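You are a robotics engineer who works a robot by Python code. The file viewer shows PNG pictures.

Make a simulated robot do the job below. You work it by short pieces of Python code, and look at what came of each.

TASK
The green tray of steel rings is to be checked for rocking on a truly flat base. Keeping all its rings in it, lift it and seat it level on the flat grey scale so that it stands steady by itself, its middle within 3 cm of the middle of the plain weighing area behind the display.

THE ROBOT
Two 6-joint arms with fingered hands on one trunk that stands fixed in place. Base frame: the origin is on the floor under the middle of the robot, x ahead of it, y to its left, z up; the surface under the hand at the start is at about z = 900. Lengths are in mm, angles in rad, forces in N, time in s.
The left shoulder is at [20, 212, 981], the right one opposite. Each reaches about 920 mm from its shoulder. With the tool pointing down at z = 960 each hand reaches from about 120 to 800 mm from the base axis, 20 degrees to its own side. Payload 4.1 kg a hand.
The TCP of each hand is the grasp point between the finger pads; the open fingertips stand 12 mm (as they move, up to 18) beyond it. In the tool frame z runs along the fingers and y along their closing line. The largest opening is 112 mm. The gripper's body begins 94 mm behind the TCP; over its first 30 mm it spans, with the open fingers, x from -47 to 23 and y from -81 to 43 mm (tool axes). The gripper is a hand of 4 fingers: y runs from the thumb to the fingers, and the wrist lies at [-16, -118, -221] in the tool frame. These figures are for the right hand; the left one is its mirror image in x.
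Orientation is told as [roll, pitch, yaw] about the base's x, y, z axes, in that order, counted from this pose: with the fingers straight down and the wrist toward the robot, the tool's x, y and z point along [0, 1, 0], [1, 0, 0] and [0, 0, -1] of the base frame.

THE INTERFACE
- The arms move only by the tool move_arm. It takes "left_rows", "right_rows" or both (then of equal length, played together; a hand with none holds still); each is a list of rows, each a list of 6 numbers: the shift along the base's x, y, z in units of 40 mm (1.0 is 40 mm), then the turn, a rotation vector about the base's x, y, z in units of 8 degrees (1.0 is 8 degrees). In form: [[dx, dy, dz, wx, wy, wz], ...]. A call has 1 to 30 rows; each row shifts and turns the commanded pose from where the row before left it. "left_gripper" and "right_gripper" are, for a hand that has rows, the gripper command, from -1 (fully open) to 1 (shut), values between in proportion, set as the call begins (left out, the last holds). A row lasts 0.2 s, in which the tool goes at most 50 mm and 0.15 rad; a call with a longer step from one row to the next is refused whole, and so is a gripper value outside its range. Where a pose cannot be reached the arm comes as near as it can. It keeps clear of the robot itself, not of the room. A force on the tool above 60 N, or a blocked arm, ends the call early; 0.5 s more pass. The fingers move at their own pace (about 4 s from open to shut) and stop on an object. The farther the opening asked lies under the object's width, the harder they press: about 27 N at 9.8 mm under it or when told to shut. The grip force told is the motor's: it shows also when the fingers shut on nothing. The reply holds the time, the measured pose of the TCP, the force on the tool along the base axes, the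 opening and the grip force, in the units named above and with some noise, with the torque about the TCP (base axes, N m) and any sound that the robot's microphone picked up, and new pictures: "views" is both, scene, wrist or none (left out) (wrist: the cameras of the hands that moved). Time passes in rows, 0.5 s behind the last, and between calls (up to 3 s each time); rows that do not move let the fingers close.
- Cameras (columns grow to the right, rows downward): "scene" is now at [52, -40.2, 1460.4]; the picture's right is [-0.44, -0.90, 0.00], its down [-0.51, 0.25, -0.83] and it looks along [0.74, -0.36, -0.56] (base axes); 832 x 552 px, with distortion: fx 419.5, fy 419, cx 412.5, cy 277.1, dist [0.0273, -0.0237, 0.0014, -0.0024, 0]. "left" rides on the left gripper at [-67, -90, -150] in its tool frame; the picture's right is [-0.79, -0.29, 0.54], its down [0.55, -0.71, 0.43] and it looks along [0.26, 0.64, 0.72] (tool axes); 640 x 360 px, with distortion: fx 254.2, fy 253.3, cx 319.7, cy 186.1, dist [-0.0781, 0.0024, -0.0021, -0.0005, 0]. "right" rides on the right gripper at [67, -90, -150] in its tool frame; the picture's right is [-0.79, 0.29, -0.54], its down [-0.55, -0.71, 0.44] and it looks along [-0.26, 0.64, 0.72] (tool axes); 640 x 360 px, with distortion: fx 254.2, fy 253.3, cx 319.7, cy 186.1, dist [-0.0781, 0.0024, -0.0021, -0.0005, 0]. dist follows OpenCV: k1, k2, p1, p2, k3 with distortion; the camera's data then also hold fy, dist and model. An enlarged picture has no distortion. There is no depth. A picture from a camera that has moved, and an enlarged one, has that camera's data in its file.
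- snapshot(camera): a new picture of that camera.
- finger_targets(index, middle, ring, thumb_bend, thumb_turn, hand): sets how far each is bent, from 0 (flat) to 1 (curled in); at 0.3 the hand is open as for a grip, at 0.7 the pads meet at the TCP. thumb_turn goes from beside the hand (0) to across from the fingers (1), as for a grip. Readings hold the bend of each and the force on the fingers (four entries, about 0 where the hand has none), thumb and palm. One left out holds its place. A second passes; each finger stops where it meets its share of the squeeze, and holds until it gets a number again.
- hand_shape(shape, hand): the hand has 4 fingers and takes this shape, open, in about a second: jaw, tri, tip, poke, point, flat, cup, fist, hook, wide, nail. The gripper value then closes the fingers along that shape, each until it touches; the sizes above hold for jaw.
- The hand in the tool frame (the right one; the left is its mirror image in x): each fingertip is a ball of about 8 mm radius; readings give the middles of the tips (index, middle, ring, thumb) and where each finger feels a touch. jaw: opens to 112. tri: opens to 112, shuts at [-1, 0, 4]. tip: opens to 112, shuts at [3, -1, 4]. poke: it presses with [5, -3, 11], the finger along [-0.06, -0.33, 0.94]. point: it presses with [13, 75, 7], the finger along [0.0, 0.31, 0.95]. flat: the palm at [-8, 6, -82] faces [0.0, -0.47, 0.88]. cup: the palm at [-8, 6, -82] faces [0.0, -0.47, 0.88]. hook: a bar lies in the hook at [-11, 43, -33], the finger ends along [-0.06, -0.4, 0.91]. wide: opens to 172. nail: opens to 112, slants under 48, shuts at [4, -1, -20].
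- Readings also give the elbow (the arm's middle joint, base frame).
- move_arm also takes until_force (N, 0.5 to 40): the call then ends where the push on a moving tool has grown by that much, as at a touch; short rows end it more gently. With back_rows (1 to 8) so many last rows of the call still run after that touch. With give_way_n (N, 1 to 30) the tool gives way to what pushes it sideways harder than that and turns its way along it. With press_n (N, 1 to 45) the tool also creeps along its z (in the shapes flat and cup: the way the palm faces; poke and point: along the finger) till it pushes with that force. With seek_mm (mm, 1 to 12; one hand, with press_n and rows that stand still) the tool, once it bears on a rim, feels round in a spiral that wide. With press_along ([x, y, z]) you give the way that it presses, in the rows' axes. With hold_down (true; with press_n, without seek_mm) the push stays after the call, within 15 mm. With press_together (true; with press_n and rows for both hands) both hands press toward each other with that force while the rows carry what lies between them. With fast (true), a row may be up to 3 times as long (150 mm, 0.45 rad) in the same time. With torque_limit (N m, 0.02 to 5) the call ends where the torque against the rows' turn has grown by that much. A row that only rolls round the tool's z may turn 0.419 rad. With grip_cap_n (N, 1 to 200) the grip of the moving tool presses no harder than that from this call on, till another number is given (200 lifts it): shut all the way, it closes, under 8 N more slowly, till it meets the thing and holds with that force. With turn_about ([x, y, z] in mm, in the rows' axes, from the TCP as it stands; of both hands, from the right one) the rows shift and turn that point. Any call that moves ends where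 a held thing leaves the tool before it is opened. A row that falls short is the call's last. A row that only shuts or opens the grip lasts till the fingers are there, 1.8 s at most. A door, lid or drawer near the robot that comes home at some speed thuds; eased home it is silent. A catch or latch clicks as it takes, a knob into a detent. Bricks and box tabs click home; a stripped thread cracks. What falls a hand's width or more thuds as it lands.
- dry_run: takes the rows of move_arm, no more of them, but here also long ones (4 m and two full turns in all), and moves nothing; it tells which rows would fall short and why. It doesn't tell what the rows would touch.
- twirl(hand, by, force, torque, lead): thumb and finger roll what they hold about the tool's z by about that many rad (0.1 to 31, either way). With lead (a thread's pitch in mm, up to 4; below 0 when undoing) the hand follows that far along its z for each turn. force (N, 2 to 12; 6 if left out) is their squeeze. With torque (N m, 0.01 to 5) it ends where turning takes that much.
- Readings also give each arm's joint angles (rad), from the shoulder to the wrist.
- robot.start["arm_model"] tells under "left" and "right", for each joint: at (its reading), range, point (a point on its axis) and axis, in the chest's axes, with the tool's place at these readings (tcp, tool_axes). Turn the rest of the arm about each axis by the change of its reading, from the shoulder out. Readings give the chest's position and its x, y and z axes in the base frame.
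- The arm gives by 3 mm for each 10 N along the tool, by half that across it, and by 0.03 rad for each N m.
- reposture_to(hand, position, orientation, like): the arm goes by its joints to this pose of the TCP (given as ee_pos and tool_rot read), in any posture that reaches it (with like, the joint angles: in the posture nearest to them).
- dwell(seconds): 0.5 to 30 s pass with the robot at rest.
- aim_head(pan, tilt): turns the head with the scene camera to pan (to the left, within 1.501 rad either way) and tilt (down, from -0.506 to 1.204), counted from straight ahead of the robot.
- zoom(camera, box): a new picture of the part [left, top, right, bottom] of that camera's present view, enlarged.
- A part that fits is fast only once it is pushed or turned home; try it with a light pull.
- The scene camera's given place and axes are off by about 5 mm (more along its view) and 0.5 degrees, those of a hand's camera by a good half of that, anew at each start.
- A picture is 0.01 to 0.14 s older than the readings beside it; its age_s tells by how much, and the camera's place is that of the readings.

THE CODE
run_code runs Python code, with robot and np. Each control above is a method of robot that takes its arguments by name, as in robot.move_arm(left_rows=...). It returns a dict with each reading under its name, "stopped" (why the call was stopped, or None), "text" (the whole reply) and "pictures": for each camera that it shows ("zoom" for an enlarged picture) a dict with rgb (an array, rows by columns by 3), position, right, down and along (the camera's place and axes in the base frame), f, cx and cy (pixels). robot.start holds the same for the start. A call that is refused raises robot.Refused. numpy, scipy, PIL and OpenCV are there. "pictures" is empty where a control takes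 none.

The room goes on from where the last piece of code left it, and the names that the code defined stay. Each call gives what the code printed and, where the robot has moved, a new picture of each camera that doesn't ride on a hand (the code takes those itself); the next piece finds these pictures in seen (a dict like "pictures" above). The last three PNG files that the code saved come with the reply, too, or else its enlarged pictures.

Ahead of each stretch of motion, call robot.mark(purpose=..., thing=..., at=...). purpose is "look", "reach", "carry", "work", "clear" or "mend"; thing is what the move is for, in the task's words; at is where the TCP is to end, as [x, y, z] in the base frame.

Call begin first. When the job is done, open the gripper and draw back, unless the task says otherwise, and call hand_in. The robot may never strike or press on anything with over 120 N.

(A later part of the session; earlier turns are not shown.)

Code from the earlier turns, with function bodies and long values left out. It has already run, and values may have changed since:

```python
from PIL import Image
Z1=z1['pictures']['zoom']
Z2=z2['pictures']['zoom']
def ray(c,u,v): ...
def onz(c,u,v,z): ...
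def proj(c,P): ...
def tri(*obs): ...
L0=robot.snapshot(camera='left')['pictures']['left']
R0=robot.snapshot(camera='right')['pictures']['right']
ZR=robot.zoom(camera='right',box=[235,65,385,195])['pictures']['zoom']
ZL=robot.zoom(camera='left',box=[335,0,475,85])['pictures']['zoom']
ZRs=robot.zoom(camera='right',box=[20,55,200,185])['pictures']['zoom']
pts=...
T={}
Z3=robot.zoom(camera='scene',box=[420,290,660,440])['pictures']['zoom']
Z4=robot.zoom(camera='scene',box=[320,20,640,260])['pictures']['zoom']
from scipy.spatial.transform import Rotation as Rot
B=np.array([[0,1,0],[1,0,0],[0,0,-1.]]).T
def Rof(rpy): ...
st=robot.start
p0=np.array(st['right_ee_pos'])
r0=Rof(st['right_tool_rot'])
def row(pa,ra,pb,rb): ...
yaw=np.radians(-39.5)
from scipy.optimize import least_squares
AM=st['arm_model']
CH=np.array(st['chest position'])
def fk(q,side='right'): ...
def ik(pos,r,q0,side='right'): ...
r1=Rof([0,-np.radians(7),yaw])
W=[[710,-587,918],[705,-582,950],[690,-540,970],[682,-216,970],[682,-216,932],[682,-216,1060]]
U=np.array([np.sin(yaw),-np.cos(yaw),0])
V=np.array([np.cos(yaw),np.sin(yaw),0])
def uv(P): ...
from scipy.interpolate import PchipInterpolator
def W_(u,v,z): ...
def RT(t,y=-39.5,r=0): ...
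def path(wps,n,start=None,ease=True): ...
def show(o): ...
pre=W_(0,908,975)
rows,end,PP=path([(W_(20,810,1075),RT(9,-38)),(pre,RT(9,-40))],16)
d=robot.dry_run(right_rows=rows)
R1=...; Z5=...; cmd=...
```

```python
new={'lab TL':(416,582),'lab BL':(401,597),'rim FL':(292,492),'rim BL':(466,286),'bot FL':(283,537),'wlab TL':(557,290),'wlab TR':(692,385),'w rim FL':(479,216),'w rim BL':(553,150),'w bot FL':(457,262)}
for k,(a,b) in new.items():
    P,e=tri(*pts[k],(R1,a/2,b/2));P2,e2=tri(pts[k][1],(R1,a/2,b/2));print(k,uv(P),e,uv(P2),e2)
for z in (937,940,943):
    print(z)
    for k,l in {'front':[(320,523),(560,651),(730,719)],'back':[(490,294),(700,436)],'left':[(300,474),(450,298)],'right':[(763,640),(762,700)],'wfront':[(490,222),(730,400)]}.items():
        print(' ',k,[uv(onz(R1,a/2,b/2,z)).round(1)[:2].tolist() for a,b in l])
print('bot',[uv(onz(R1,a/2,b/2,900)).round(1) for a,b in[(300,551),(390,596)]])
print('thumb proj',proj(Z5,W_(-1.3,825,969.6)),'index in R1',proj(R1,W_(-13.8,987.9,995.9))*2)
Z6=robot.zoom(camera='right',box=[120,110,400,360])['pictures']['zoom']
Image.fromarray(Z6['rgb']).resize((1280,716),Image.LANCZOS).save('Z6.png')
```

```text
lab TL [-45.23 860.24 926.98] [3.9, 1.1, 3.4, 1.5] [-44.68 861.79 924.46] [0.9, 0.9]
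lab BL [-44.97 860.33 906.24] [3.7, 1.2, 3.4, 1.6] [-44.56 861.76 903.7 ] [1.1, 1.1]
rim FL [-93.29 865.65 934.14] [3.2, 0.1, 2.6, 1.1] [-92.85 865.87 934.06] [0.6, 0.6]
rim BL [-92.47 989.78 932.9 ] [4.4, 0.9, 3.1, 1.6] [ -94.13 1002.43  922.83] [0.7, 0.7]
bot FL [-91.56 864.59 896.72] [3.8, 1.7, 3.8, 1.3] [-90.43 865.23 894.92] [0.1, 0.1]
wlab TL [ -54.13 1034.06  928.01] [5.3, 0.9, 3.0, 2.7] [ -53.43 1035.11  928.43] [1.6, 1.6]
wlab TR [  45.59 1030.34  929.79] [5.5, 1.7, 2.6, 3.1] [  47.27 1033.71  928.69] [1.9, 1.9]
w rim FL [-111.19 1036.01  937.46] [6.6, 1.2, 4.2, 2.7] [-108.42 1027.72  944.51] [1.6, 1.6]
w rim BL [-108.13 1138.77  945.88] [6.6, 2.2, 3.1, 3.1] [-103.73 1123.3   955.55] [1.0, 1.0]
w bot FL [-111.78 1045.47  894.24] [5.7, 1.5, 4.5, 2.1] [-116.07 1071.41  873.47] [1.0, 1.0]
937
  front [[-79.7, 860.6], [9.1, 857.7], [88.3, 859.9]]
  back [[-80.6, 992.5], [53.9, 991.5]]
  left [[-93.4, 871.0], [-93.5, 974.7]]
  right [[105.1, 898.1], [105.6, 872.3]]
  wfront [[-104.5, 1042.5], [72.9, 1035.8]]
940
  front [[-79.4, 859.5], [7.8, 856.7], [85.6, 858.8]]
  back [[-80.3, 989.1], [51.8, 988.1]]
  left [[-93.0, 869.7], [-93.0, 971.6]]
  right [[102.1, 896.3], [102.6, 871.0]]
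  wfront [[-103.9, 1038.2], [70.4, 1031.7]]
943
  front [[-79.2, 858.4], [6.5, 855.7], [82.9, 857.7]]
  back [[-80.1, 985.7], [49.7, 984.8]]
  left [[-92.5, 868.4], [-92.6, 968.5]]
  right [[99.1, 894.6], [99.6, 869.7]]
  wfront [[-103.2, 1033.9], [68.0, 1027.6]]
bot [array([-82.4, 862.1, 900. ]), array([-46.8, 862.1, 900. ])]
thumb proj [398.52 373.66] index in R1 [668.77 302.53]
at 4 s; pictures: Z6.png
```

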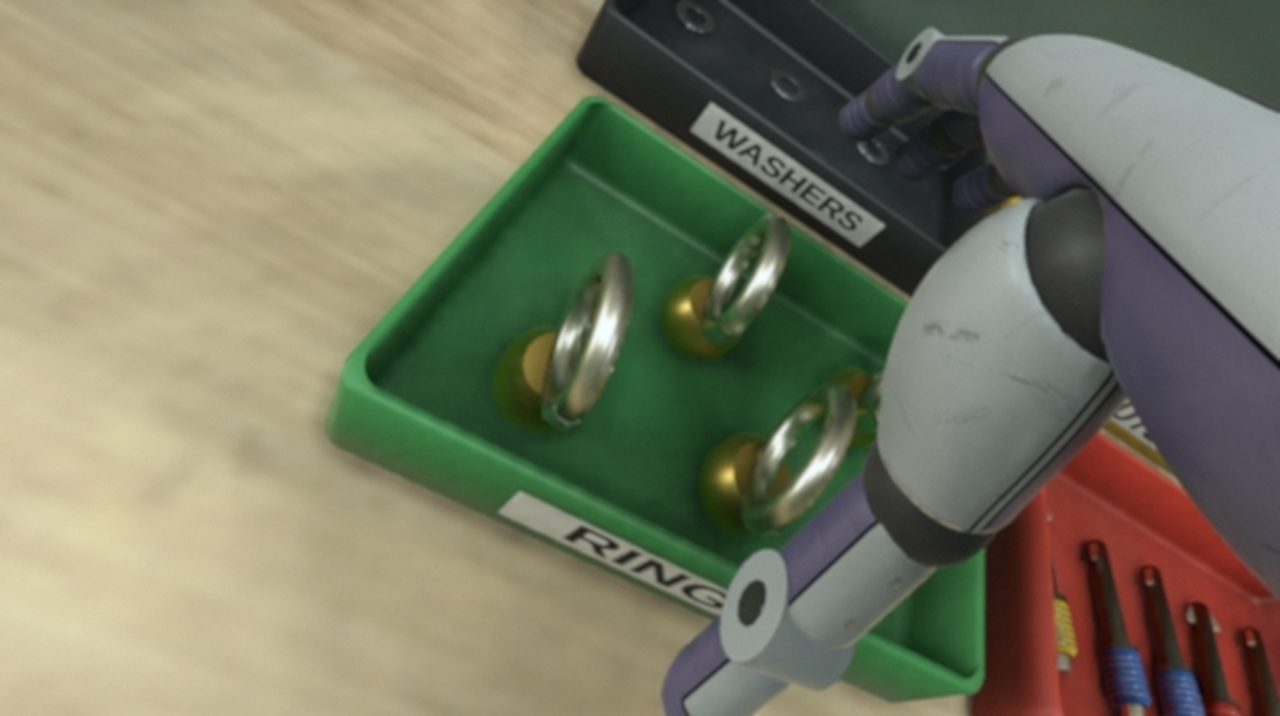

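```python
G=W_(1,925.5,916.5);RG=RT(6.5,-40)
rows,end,PP=path([(W_(1,922,946),RT(7.7,-40)),(G,RG)],9)
d=robot.dry_run(right_rows=rows);print(d['text'])
r2,e2,_=path([(W_(-2,919,945),RG),(W_(-60,885,965),RG)],8,start=end)
d2=robot.dry_run(right_rows=rows+r2);print(d2['text'])
if 'every row' in d2['text']:
    o=robot.move_arm(right_rows=rows,until_force=6,views='wrist');cmd=end;show(o)
    R2=o['pictures']['right'];Image.fromarray(R2['rgb']).resize((1280,720),Image.LANCZOS).save('R2.png')
    Z7=robot.zoom(camera='scene',box=[430,210,570,310])['pictures']['zoom'];Image.fromarray(Z7['rgb']).save('Z7.png')
```

```text
every row is in reach
right fingertips at the last pose, as now bent (base frame): [[784.0, -631.0, 935.0], [768.0, -650.0, 934.0], [752.0, -670.0, 939.0], [649.0, -536.0, 916.0]]
every row is in reach
right fingertips at the last pose, as now bent (base frame): [[792.0, -558.0, 983.0], [776.0, -577.0, 982.0], [760.0, -597.0, 987.0], [656.0, -463.0, 965.0]]
stopped stopped in row 9 (right hand): the force on the tool changed by as much as was asked; the commanded pose now lies on the row's line, as far along as the tool got t 7.7 tcp [ 711.9 -590.   927.4] uv [  2.43 924.61 927.4 ] rot [  0.23  -6.65 -40.16]
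  right_ft_force [-1.6, 2.3, 3.2]
  right_ft_torque [0.11, 0.21, -0.02]
  right_width 150.6
  right_gripper_force 0.1
  right_shape wide
  right_bend [0.2, 0.21, 0.19, 0.0, 1.0]
  right_finger forces [0.0, 0.2, 0.0, 0.1, 4.0, 0.1]
  right_fingertips [[14.5, 81.7, -9.5], [-10.7, 81.8, -8.4], [-36.0, 83.1, -12.6], [0.0, -84.6, -10.3]]
  right_touch [None, None, None, [-2.0, -65.4, -19.8]]
  right_joint angles [0.305, 0.991, 0.0, 0.6, -0.747, 0.775, 0.618]
  right_elbow [335.1, -366.7, 1107.4]
  tips uv [[-11.1, 1004.8, 946.3], [14.1, 1004.8, 945.2], [39.4, 1005.3, 949.4], [1.5, 839.4, 927.8]]
at 8 s; pictures: scene, R2.png, Z7.png
```

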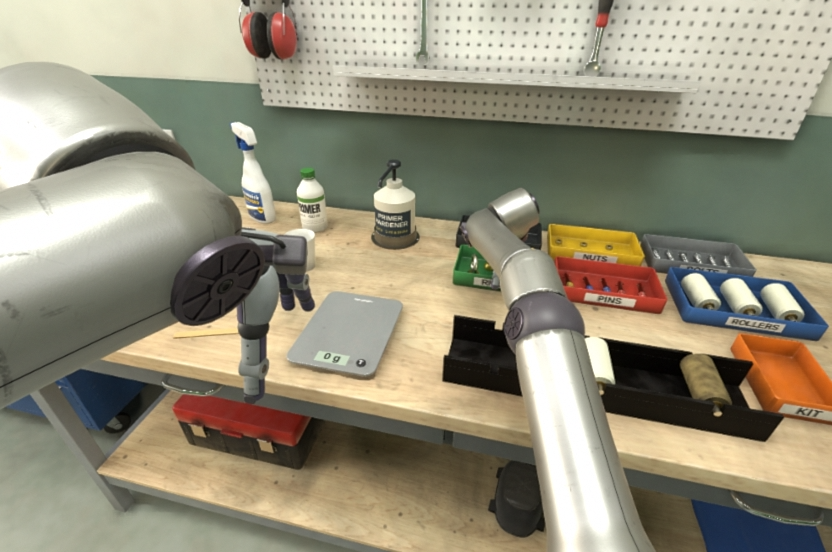

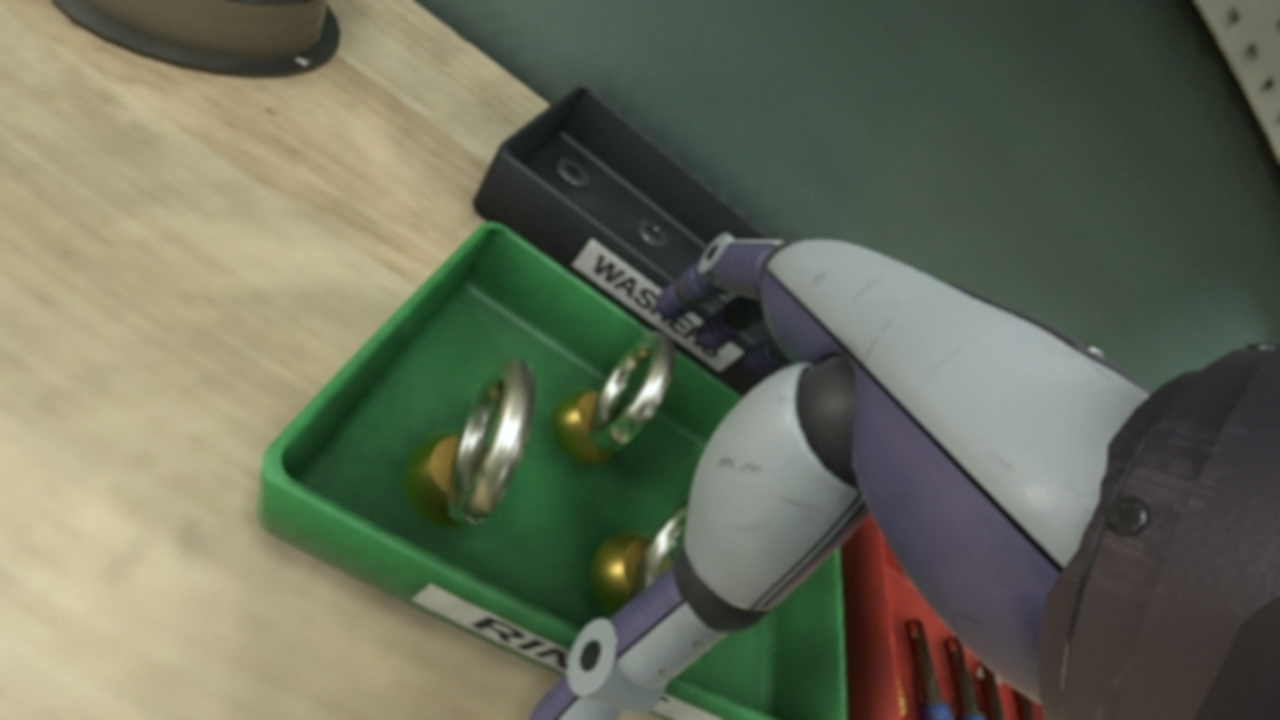

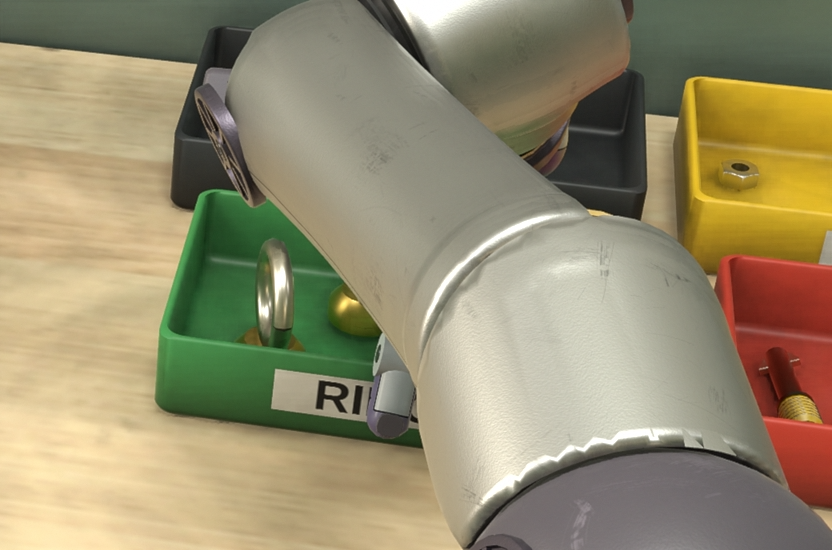

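```python
def toolcam():
    c=dict(R0);c=dict(c,position=np.array([67.,-90,-150]))
    Rm=r0.as_matrix()@B
    for k in('right','down','along'):c[k]=Rm.T@R0[k]
    return c
TC=toolcam()
def onx(c,u,v,x):
    o_,d=ray(c,u,v);return o_+d*(x-o_[0])/d[0]
for nm,a,tip in[('jaw',(578,612),[-0.7,-63.9,2.4]),('w149',(590,665),[0.3,-83.2,-9]),('w150',(592,655),[0,-84.6,-10.3])]:
    print(nm,[onx(TC,a[0]/2,a[1]/2,x).round(1) for x in(8,10,12,14)],tip,proj(TC,tip)*2)
for nm,a,tip in[('jaw idx',(685,310),[11.7,63.1,4.5]),('w149 idx',(713,253),[14.5,81.7,-9.5])]:
    print(nm,[onx(TC,a[0]/2,a[1]/2,x).round(1) for x in(21,23,25,27)],tip,proj(TC,tip)*2)
# IP joint of thumb and index in jaw shape from scene + hand camera at the start
Rm=r0.as_matrix()@B
for nm,a,b in[('thumbIP',(657,521),(578,612)),('idxDIP',(591,388),(685,310))]:
    P,e=tri((Z4,*a),(R0,b[0]/2,b[1]/2));print(nm,Rm.T@(P-p0),e)
for z in (936,939):
    for k,l in {'front':[(300,497),(550,625)],'back':[(510,228),(735,395)],'left':[(275,445),(475,232)],'right':[(843,600),(846,700)]}.items():
        print(z,k,[uv(onz(R2,a/2,b/2,z)).round(1)[:2].tolist() for a,b in l])
for k,(a,b) in {'lab TL':(428,584),'lab BL':(412,600),'rim FL':(267,462),'rim BL':(490,221)}.items():
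    P,e=tri((R1,new[k][0]/2,new[k][1]/2),(R2,a/2,b/2));print(k,uv(P),e)
za=robot.zoom(camera='left',box=[330,0,480,90])
zb=robot.zoom(camera='right',box=[230,230,420,360])
zc=robot.zoom(camera='scene',box=[190,260,340,410])
```

```text
jaw [array([  8. , -53.8, -11.5]), array([ 10. , -55. , -16.2]), array([ 12. , -56.2, -20.9]), array([ 14. , -57.5, -25.6])] [-0.7, -63.9, 2.4] [569.08 661.42]
w149 [array([  8. , -68.1, -29.3]), array([ 10. , -68.9, -33.4]), array([ 12. , -69.6, -37.5]), array([ 14. , -70.4, -41.6])] [0.3, -83.2, -9] [557.78 735.86]
w150 [array([  8. , -65.8, -28.6]), array([ 10. , -66.6, -32.8]), array([ 12. , -67.4, -36.9]), array([ 14. , -68.3, -41. ])] [0, -84.6, -10.3] [558.87 742.74]
jaw idx [array([ 21. ,  43.6, -40. ]), array([ 23. ,  37.8, -44.8]), array([ 25. ,  32. , -49.5]), array([ 27. ,  26.2, -54.3])] [11.7, 63.1, 4.5] [650.8  346.98]
w149 idx [array([ 21. ,  72.2, -46.7]), array([ 23. ,  65.2, -51.2]), array([ 25. ,  58.1, -55.7]), array([ 27. ,  51.1, -60.2])] [14.5, 81.7, -9.5] [674.72 300.24]
thumbIP [  9.26 -53.94 -18.07] [0.9, 0.9]
idxDIP [ 18.03  52.13 -35.24] [1.4, 1.4]
936 front [[-80.8, 863.8], [-12.6, 863.4]]
936 back [[-83.6, 993.0], [38.0, 988.7]]
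936 left [[-92.6, 871.5], [-92.3, 978.2]]
936 right [[105.5, 919.2], [104.7, 880.9]]
939 front [[-80.4, 862.8], [-13.8, 862.4]]
939 back [[-83.2, 989.0], [35.6, 984.8]]
939 left [[-91.9, 870.3], [-91.7, 974.6]]
939 right [[101.6, 916.9], [100.8, 879.5]]
lab TL [-41.52 868.52 906.67] [0.1, 0.1]
lab BL [-40.9  868.62 884.14] [0.4, 0.4]
rim FL [-94.87 872.94 918.17] [0.8, 0.8]
rim BL [-91.35 988.16 936.65] [0.4, 0.4]
at 8 s; pictures: 034_zoom.png, 035_zoom.png, 036_zoom.png
```

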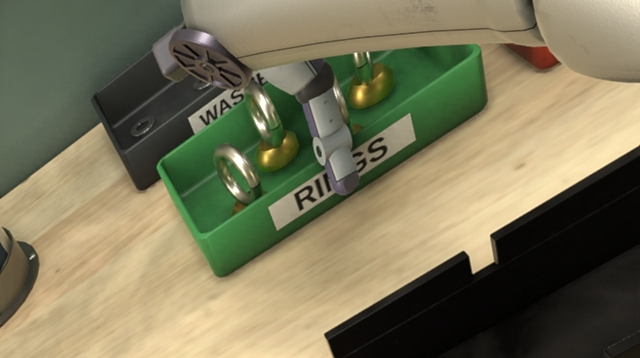

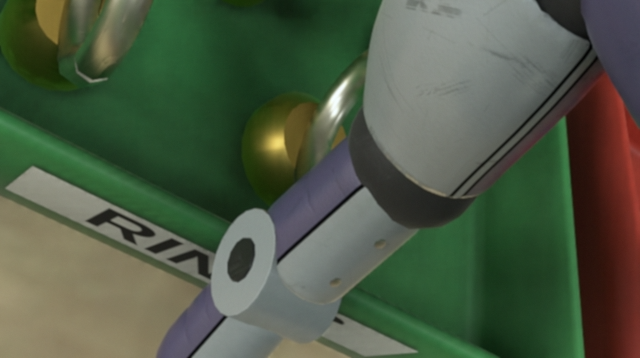

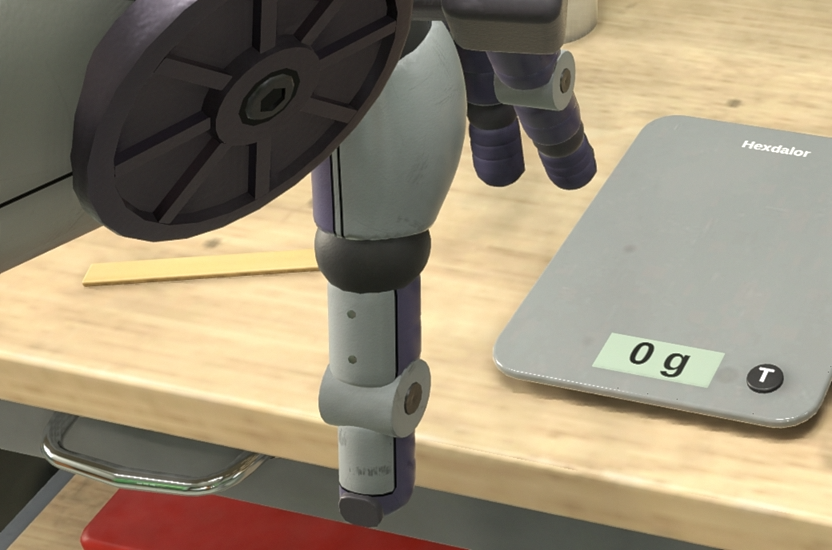

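```python
def sync(o):
    global cmd
    cmd={'p':np.array(o['right_ee_pos']),'r':Rof(o['right_tool_rot'])}
sync(o)
G=W_(0.5,921.5,913);RG=RT(5.7,-40.5)
rows,end,PP=path([(W_(1,921.8,922),RT(6.1,-40.4)),(G,RG)],6)
d=robot.dry_run(right_rows=rows);print(d['text'])
r2,e2,_=path([(W_(0,917,925),RG),(W_(-4,908,945),RG),(W_(-60,875,962),RG)],8,start=end)
d2=robot.dry_run(right_rows=rows+r2);print(d2['text'])
if 'every row' in d2['text']:
    robot.mark(purpose='reach',thing='green tray of steel rings',at=[float(x) for x in G])
    o=robot.move_arm(right_rows=rows,right_gripper=-0.83,until_force=7,views='wrist');cmd=end;show(o)
    R3=o['pictures']['right'];Image.fromarray(R3['rgb']).resize((1280,720),Image.LANCZOS).save('R3.png')
    Z8=robot.zoom(camera='left',box=[330,0,480,90])['pictures']['zoom'];Image.fromarray(Z8['rgb']).resize((1280,716),Image.LANCZOS).save('Z8.png')
```

```text
every row is in reach
right fingertips at the last pose, as now bent (base frame): [[783.0, -628.0, 928.0], [767.0, -647.0, 927.0], [751.0, -667.0, 932.0], [647.0, -531.0, 913.0]]
every row is in reach
right fingertips at the last pose, as now bent (base frame): [[786.0, -552.0, 977.0], [769.0, -571.0, 976.0], [754.0, -591.0, 981.0], [650.0, -455.0, 961.0]]
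stopped None t 9.5 tcp [ 711.5 -586.8  913.5] uv [  0.22 922.26 913.5 ] rot [ -0.11  -5.39 -40.22]
  right_ft_force [-1.1, 1.5, 4.4]
  right_ft_torque [0.09, 0.15, 0.0]
  right_width 156.8
  right_gripper_force 0.0
  right_shape wide
  right_bend [0.18, 0.18, 0.16, 0.0, 1.0]
  right_finger forces [0.5, 0.2, 0.0, 0.1, 4.4, 0.0]
  right_fingertips [[15.6, 86.2, -12.4], [-10.9, 86.2, -11.9], [-37.2, 87.2, -15.0], [1.1, -87.3, -13.0]]
  right_touch [[13.8, 75.2, -20.1], None, None, [-1.0, -53.5, -31.2]]
  right_joint angles [0.307, 1.009, 0.0, 0.602, -0.744, 0.778, 0.618]
  right_elbow [340.9, -367.3, 1105.4]
  tips uv [[-14.3, 1007.1, 933.9], [12.2, 1006.8, 933.5], [38.5, 1007.2, 936.7], [-2.0, 834.1, 918.2]]
at 10 s; pictures: scene, R3.png, Z8.png
```

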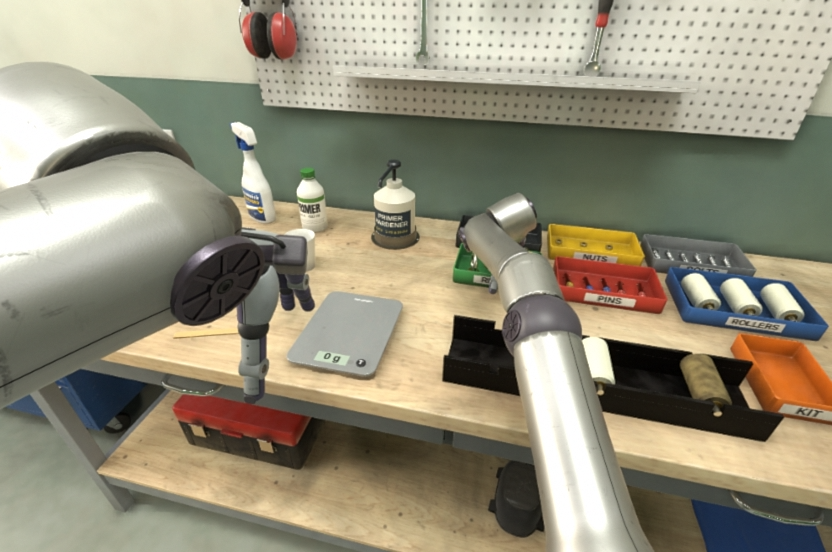

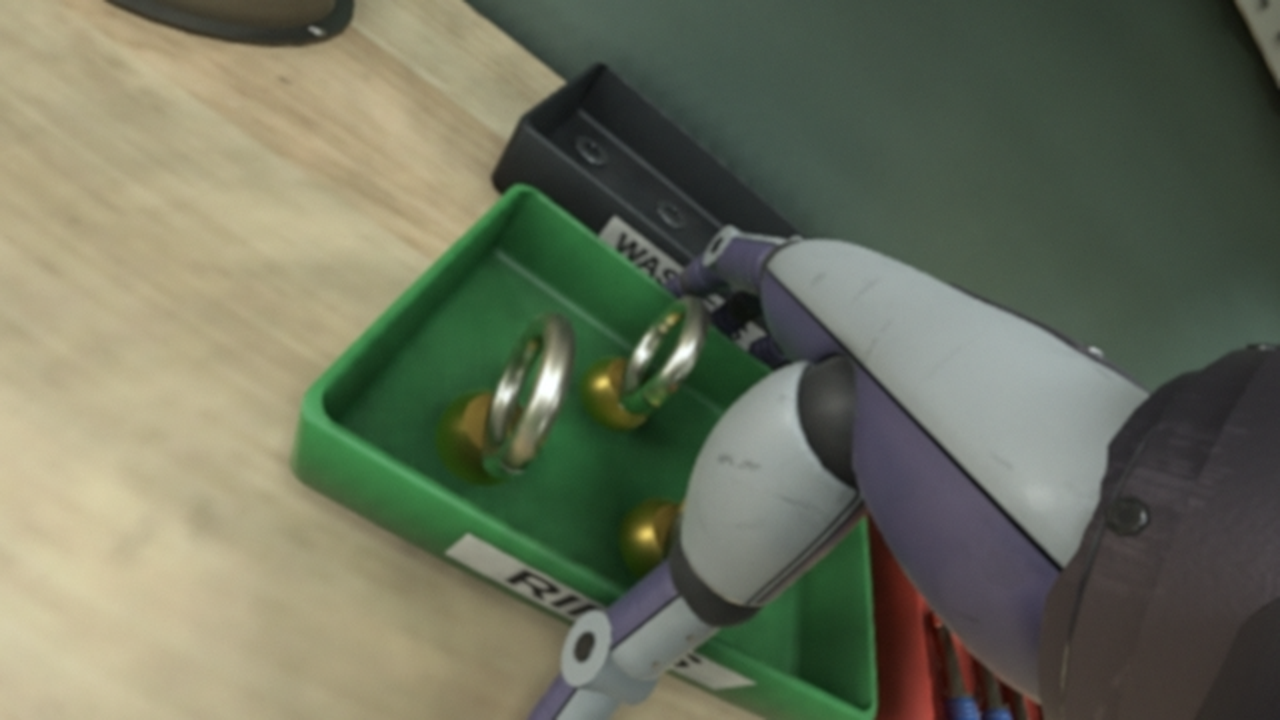

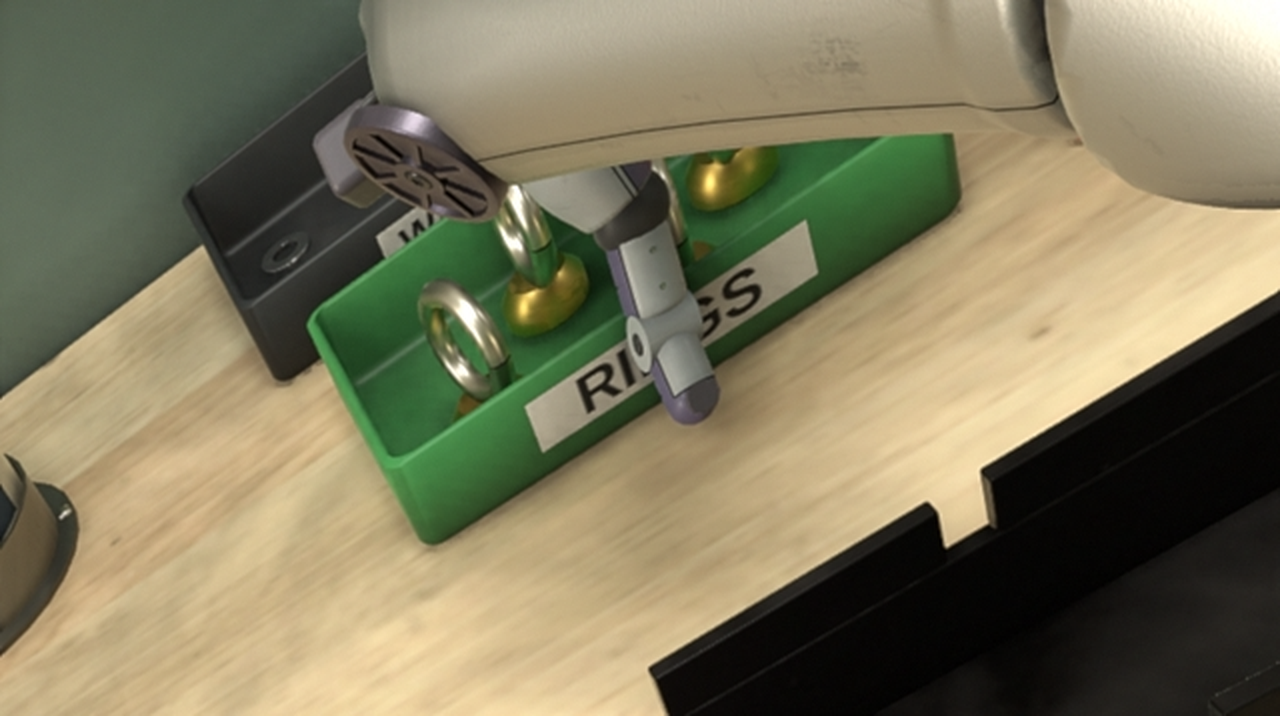

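```python
def fitring(obs,x0):
    th=np.linspace(0,2*np.pi,720)
    rays=[(ray(c,a*s,b*s),w) for c,s,w,l in obs for a,b in l]
    def f(x):
        dirn=np.cos(x[3])*V+np.sin(x[3])*U
        C=W_(*x[:3])+x[4]*(np.outer(np.cos(th),dirn)+np.outer(np.sin(th),[0,0,1]))
        return [w*np.linalg.norm(np.cross(C-o_,d),axis=1).min() for (o_,d),w in rays]+[(x[4]-20)*0.5]
    s=least_squares(f,x0,diff_step=1e-4,x_scale=[1,1,1,.05,1]);return s.x,np.abs(s.fun).max()
print(fitring([(Z1,1,.4,[(273,248),(282,275),(283,305),(281,335),(262,275),(263,305)]),(ZL,1,.6,[(220,157),(237,170),(249,190),(250,205),(216,170),(224,192),(238,207)]),(R1,.5,1,[(484,420),(480,455),(468,490),(455,518),(437,520),(445,475),(460,445)])],[-53,895,944,0.01,20]))
print(fitring([(Z1,1,.4,[(461,271),(450,295),(444,325),(440,355),(464,305),(456,345)]),(ZL,1,.6,[(331,80),(338,100),(346,125),(349,140),(331,105)]),(R1,.5,1,[(655,525),(645,555),(628,583),(608,600),(590,595),(603,560),(622,535)])],[24,895,944,0.01,20]))
print('ring1 now',fitring([(Z8,.5,.6,[(440,294),(470,313),(492,350),(493,380),(428,315),(442,355),(468,385)]),(R3,.5,1,[(557,335),(555,370),(540,415),(517,455),(497,455),(502,405),(520,365)])],[-53,900,944,0.01,20]))
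for k,l in {'front':[(340,440),(590,585),(830,710)],'back':[(545,193),(770,366)],'left':[(315,385),(508,193)],'right':[(870,560),(877,690)],'front in':[(345,428),(610,577),(840,702)]}.items():
    print(k,[uv(onz(R3,a/2,b/2,940)).round(1)[:2].tolist() for a,b in l])
print('bases',[uv(onz(R3,a/2,b/2,910)).round(1) for a,b in[(480,437),(662,540),(618,392)]],[uv(onz(R1,a/2,b/2,910)).round(1) for a,b in[(430,500),(585,580),(550,455)]])
zz=robot.zoom(camera='right',box=[140,140,450,360])['pictures']['zoom'];Image.fromarray(zz['rgb']).resize((1280,716),Image.LANCZOS).save('Z9.png')
```

```text
(array([-51.51, 895.92, 944.74,  -0.26,  20.86]), np.float64(1.5165099514117895))
(array([ 22.93, 899.41, 939.59,   0.16,  20.46]), np.float64(1.3726211045176002))
ring1 now (array([-52.91, 905.11, 944.91,  -0.28,  19.46]), np.float64(0.7965959117162835))
front [[-82.9, 870.7], [-15.6, 868.7], [73.4, 866.4]]
back [[-83.1, 997.2], [37.9, 995.1]]
left [[-94.7, 879.0], [-93.0, 982.5]]
right [[98.7, 928.3], [97.7, 879.3]]
front in [[-83.7, 873.7], [-10.9, 873.0], [78.1, 870.0]]
bases [array([-54.1, 907.7, 910. ]), array([ 20.1, 908.5, 910. ]), array([-15.2, 958.1, 910. ])] [array([-52.6, 898.3, 910. ]), array([ 22.9, 899.2, 910. ]), array([-13.8, 948.5, 910. ])]
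at 10 s; pictures: Z9.png
```

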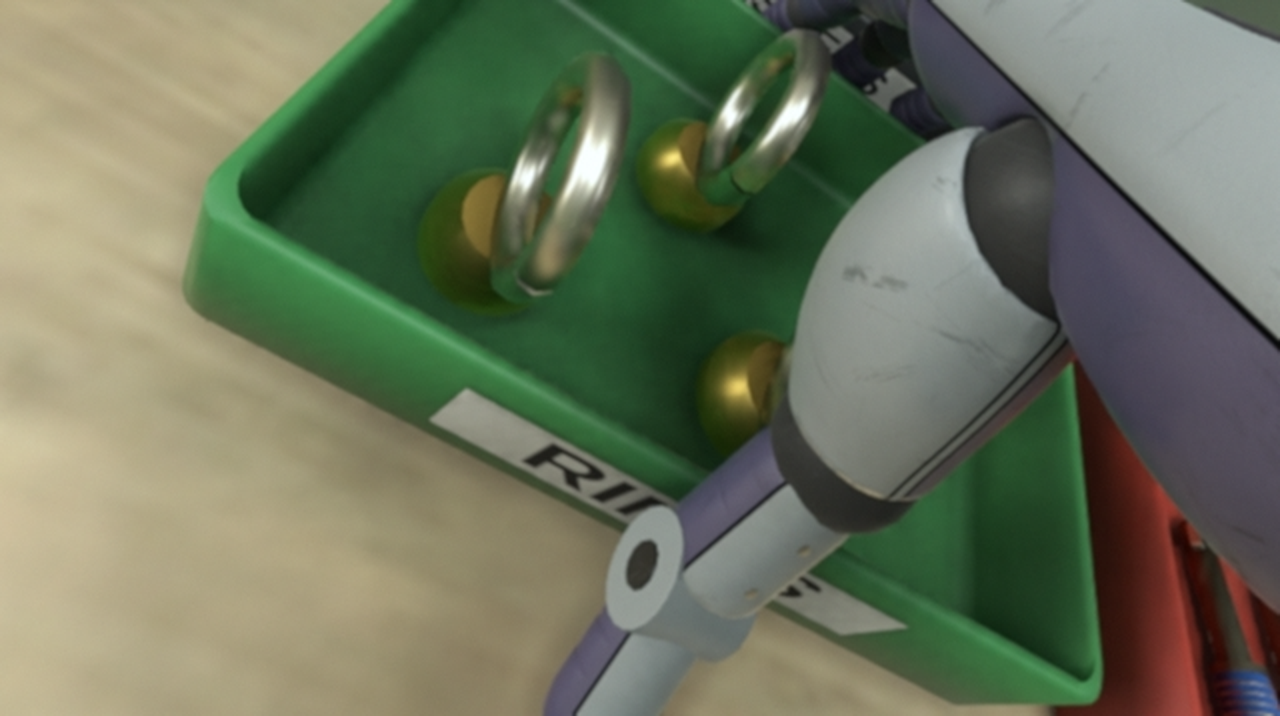

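```python
H=W_(-13,860,990);RH=RT(18,-40.8)
rows1,end1,_=path([(W_(0.5,921.5,928),RT(6.8,-40.5)),(W_(0,917,950),RT(8.5,-40.5))],4)
rows2,end2,_=path([(W_(-3,903,985),RT(12,-40.6)),(H,RH)],12,start=end1)
d=robot.dry_run(right_rows=rows1+rows2);print(d['text'])
if 'every row' in d['text']:
    robot.mark(purpose='mend',thing='green tray of steel rings',at=[float(x) for x in H])
    o=robot.move_arm(right_rows=rows1);cmd=end1;show(o)
    if not o['stopped']:
        o=robot.move_arm(right_rows=rows2,right_gripper=1-2*34/172);cmd=end2;show(o)
        o=robot.finger_targets(ring=0.03,hand='right');show(o)
        R4=robot.snapshot(camera='right')['pictures']['right'];Image.fromarray(R4['rgb']).resize((1280,720),Image.LANCZOS).save('R4.png')
        Z10=robot.zoom(camera='left',box=[330,0,480,90])['pictures']['zoom'];Image.fromarray(Z10['rgb']).resize((1280,716),Image.LANCZOS).save('Z10.png')
        Z11=robot.zoom(camera='scene',box=[430,210,570,310])['pictures']['zoom'];Image.fromarray(Z11['rgb']).save('Z11.png')
```

```text
every row is in reach
right fingertips at the last pose, as now bent (base frame): [[742.0, -577.0, 1026.0], [726.0, -597.0, 1026.0], [709.0, -616.0, 1029.0], [608.0, -480.0, 974.0]]
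stopped None t 10.7 tcp [ 709.8 -586.   946.2] uv [  0.68 920.44 946.2 ] rot [ -0.4   -8.48 -40.34]
  right_ft_force [0.0, 1.0, 0.3]
  right_ft_torque [0.01, 0.05, 0.02]
  right_width 156.4
  right_gripper_force 0.0
  right_shape wide
  right_bend [0.18, 0.18, 0.16, 0.0, 1.0]
  right_finger forces [0.1, 0.1, 0.0, 0.1, 0.0, 0.0]
  right_fingertips [[14.4, 85.1, -12.1], [-10.9, 86.2, -11.9], [-37.2, 87.2, -15.0], [0.6, -86.7, -13.6]]
  right_joint angles [0.293, 0.904, 0.0, 0.768, -0.86, 0.707, 0.742]
  right_elbow [322.5, -366.5, 1138.9]
  tips uv [[-12.6, 1003.0, 970.6], [12.7, 1003.8, 970.8], [39.0, 1003.9, 974.2], [-1.3, 832.7, 946.9]]
stopped None t 13.6 tcp [ 672.7 -536.5  988.3] uv [-13.91 860.33 988.3 ] rot [ -0.23 -17.99 -40.74]
  right_ft_force [0.1, -0.9, -0.2]
  right_ft_torque [-0.02, -0.05, -0.02]
  right_width 34.2
  right_gripper_force 0.0
  right_shape wide
  right_bend [0.59, 0.58, 0.58, 0.58, 1.0]
  right_finger forces [0.0, 0.0, 0.0, 0.1, 0.0, 0.0]
  right_fingertips [[7.6, 24.4, 4.5], [-11.1, 25.1, 4.2], [-31.5, 25.4, 0.3], [0.3, -24.8, 2.6]]
  right_joint angles [0.291, 0.572, 0.0, 1.496, -1.705, 0.52, 1.656]
  right_elbow [241.6, -376.0, 1231.9]
  tips uv [[-21.0, 885.1, 991.5], [-2.3, 885.2, 992.1], [18.1, 883.9, 996.0], [-14.7, 837.6, 978.2]]
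stopped None t 14.9 tcp [ 672.9 -536.6  988.2] uv [-13.96 860.55 988.2 ] rot [ -0.29 -17.82 -40.74]
  right_ft_force [0.3, -0.7, -0.1]
  right_mean force [-0.11, -0.08, 0.09]
  right_ft_torque [-0.01, -0.01, 0.02]
  right_width 36.4
  right_gripper_force 0.1
  right_shape fingers
  right_bend [0.58, 0.58, 0.21, 0.54, 1.0]
  right_finger forces [0.0, 0.0, 0.0, 0.0, 0.0, 0.0]
  right_fingertips [[8.0, 24.4, 3.9], [-11.1, 25.1, 4.2], [-35.6, 78.5, -6.7], [0.1, -26.4, 2.6]]
  right_joint angles [0.291, 0.572, 0.0, 1.494, -1.702, 0.52, 1.653]
  right_elbow [241.6, -376.0, 1231.9]
  tips uv [[-21.4, 885.1, 991.9], [-2.3, 885.5, 991.9], [23.2, 932.4, 1018.8], [-14.6, 836.2, 977.6]]
at 15 s; pictures: scene, R4.png, Z10.png, Z11.png
```

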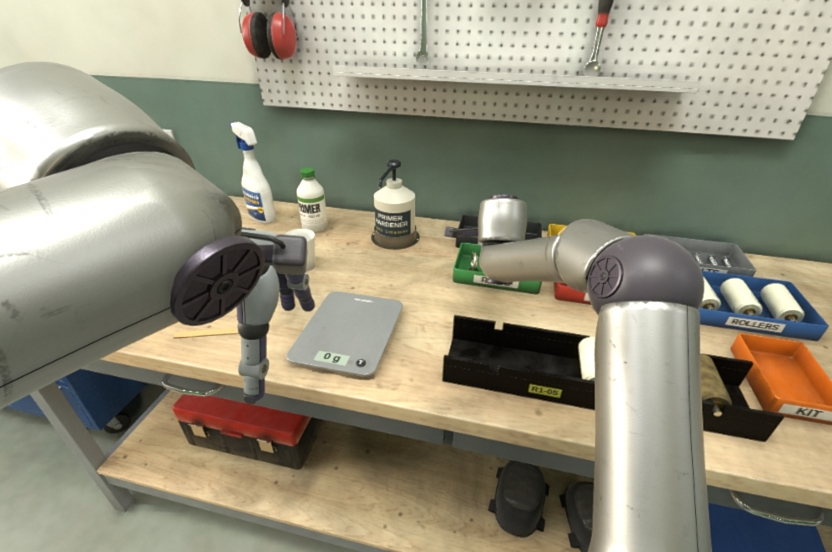

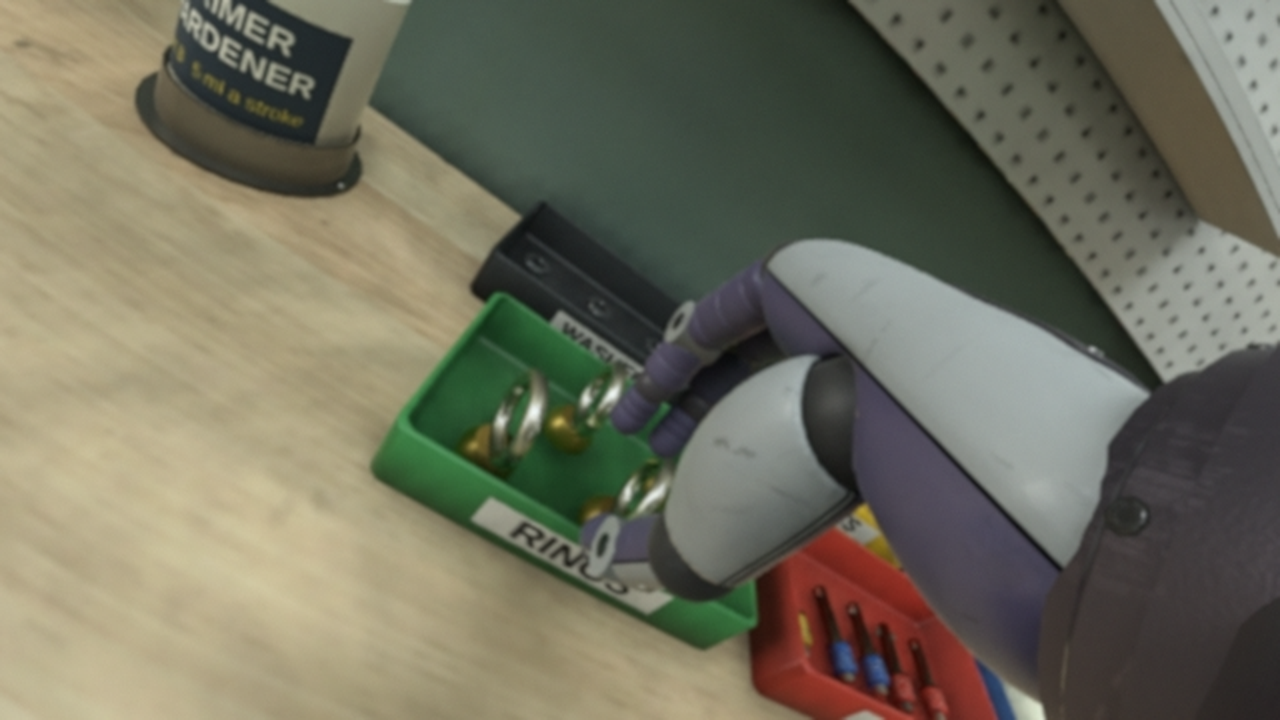

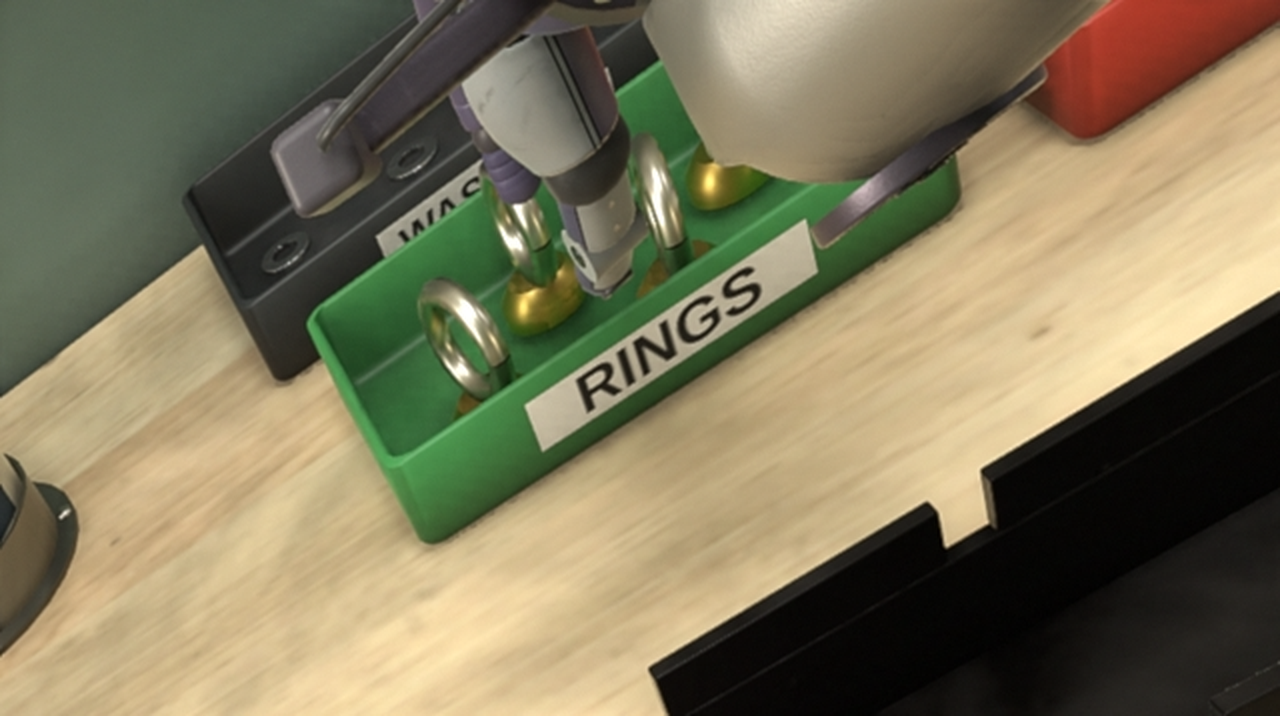

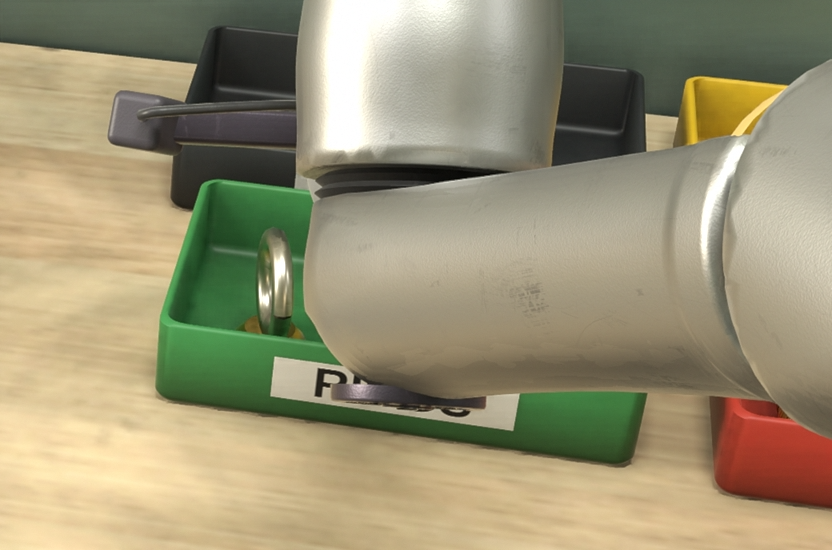

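```python
s=robot.snapshot(camera='right');print(s.keys());print(s.get('text'))
Z12=robot.zoom(camera='right',box=[270,110,420,310])['pictures']['zoom'];Image.fromarray(Z12['rgb']).resize((1920,1074),Image.LANCZOS).crop((450,0,1500,1074)).save('Z12.png')
for nm,a,xs in[('PIP',(680,320),(16,18,20)),('DIP',(650,388),(7,8.5,10)),('PIPaxis',(700,337),(8,9.5,11)),('tip',(628,417),(7,8,9)),('thumbIP',(603,545),(8,9.5,11))]:
    print(nm,[onx(TC,a[0]/2,a[1]/2,x).round(1) for x in xs])
print(proj(TC,[8,24.4,3.9])*2,proj(TC,[-11.1,25.1,4.2])*2,proj(TC,[0,-26.4,2.6])*2)
for k,l in {'front':[(430,447),(560,528),(720,617)],'back':[(520,303),(640,388)],'left':[(405,410),(488,302)]}.items():
    print(k,[uv(onz(R4,a/2,b/2,940)).round(1)[:2].tolist() for a,b in l])
print([uv(onz(R4,a/2,b/2,900)).round(1)[:2].tolist() for a,b in [(400,490),(680,637)]])
print('ring3 now',fitring([(Z10,.5,1,[(645,145),(656,180),(670,225),(678,262),(642,190),(655,240)]),(R4,.5,1,[(662,475),(655,495),(640,513),(627,500),(640,477)])],[22,904,943,0.1,20]))
```

```text
dict_keys(['stopped', 'text', 'taken', 'pictures'])
taken
PIP [array([ 16. ,  53.1, -26.8]), array([ 18. ,  47.5, -31.6]), array([ 20. ,  41.9, -36.4])]
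DIP [array([ 7. , 39.2, -0. ]), array([ 8.5, 36. , -3.8]), array([10. , 32.8, -7.5])]
PIPaxis [array([  8. ,  46.8, -31.4]), array([  9.5,  43.3, -34.4]), array([ 11. ,  39.8, -37.4])]
tip [array([ 7. , 29.3, 11.4]), array([ 8. , 27.3,  8.7]), array([ 9. , 25.3,  6. ])]
thumbIP [array([  8. , -33.2, -11.9]), array([  9.5, -34.7, -15.4]), array([ 11. , -36.1, -18.9])]
[632.14 418.18] [669.86 441.91] [608.2  545.14]
front [[-77.3, 871.0], [-15.1, 867.1], [75.0, 864.8]]
back [[-77.9, 998.4], [12.9, 994.5]]
left [[-93.3, 881.0], [-92.9, 980.1]]
[[-77.2, 875.4], [83.8, 873.4]]
ring3 now (array([ 22.62, 911.25, 941.28,   0.1 ,  19.24]), np.float64(2.349822487002534))
at 15 s; pictures: Z12.png
```

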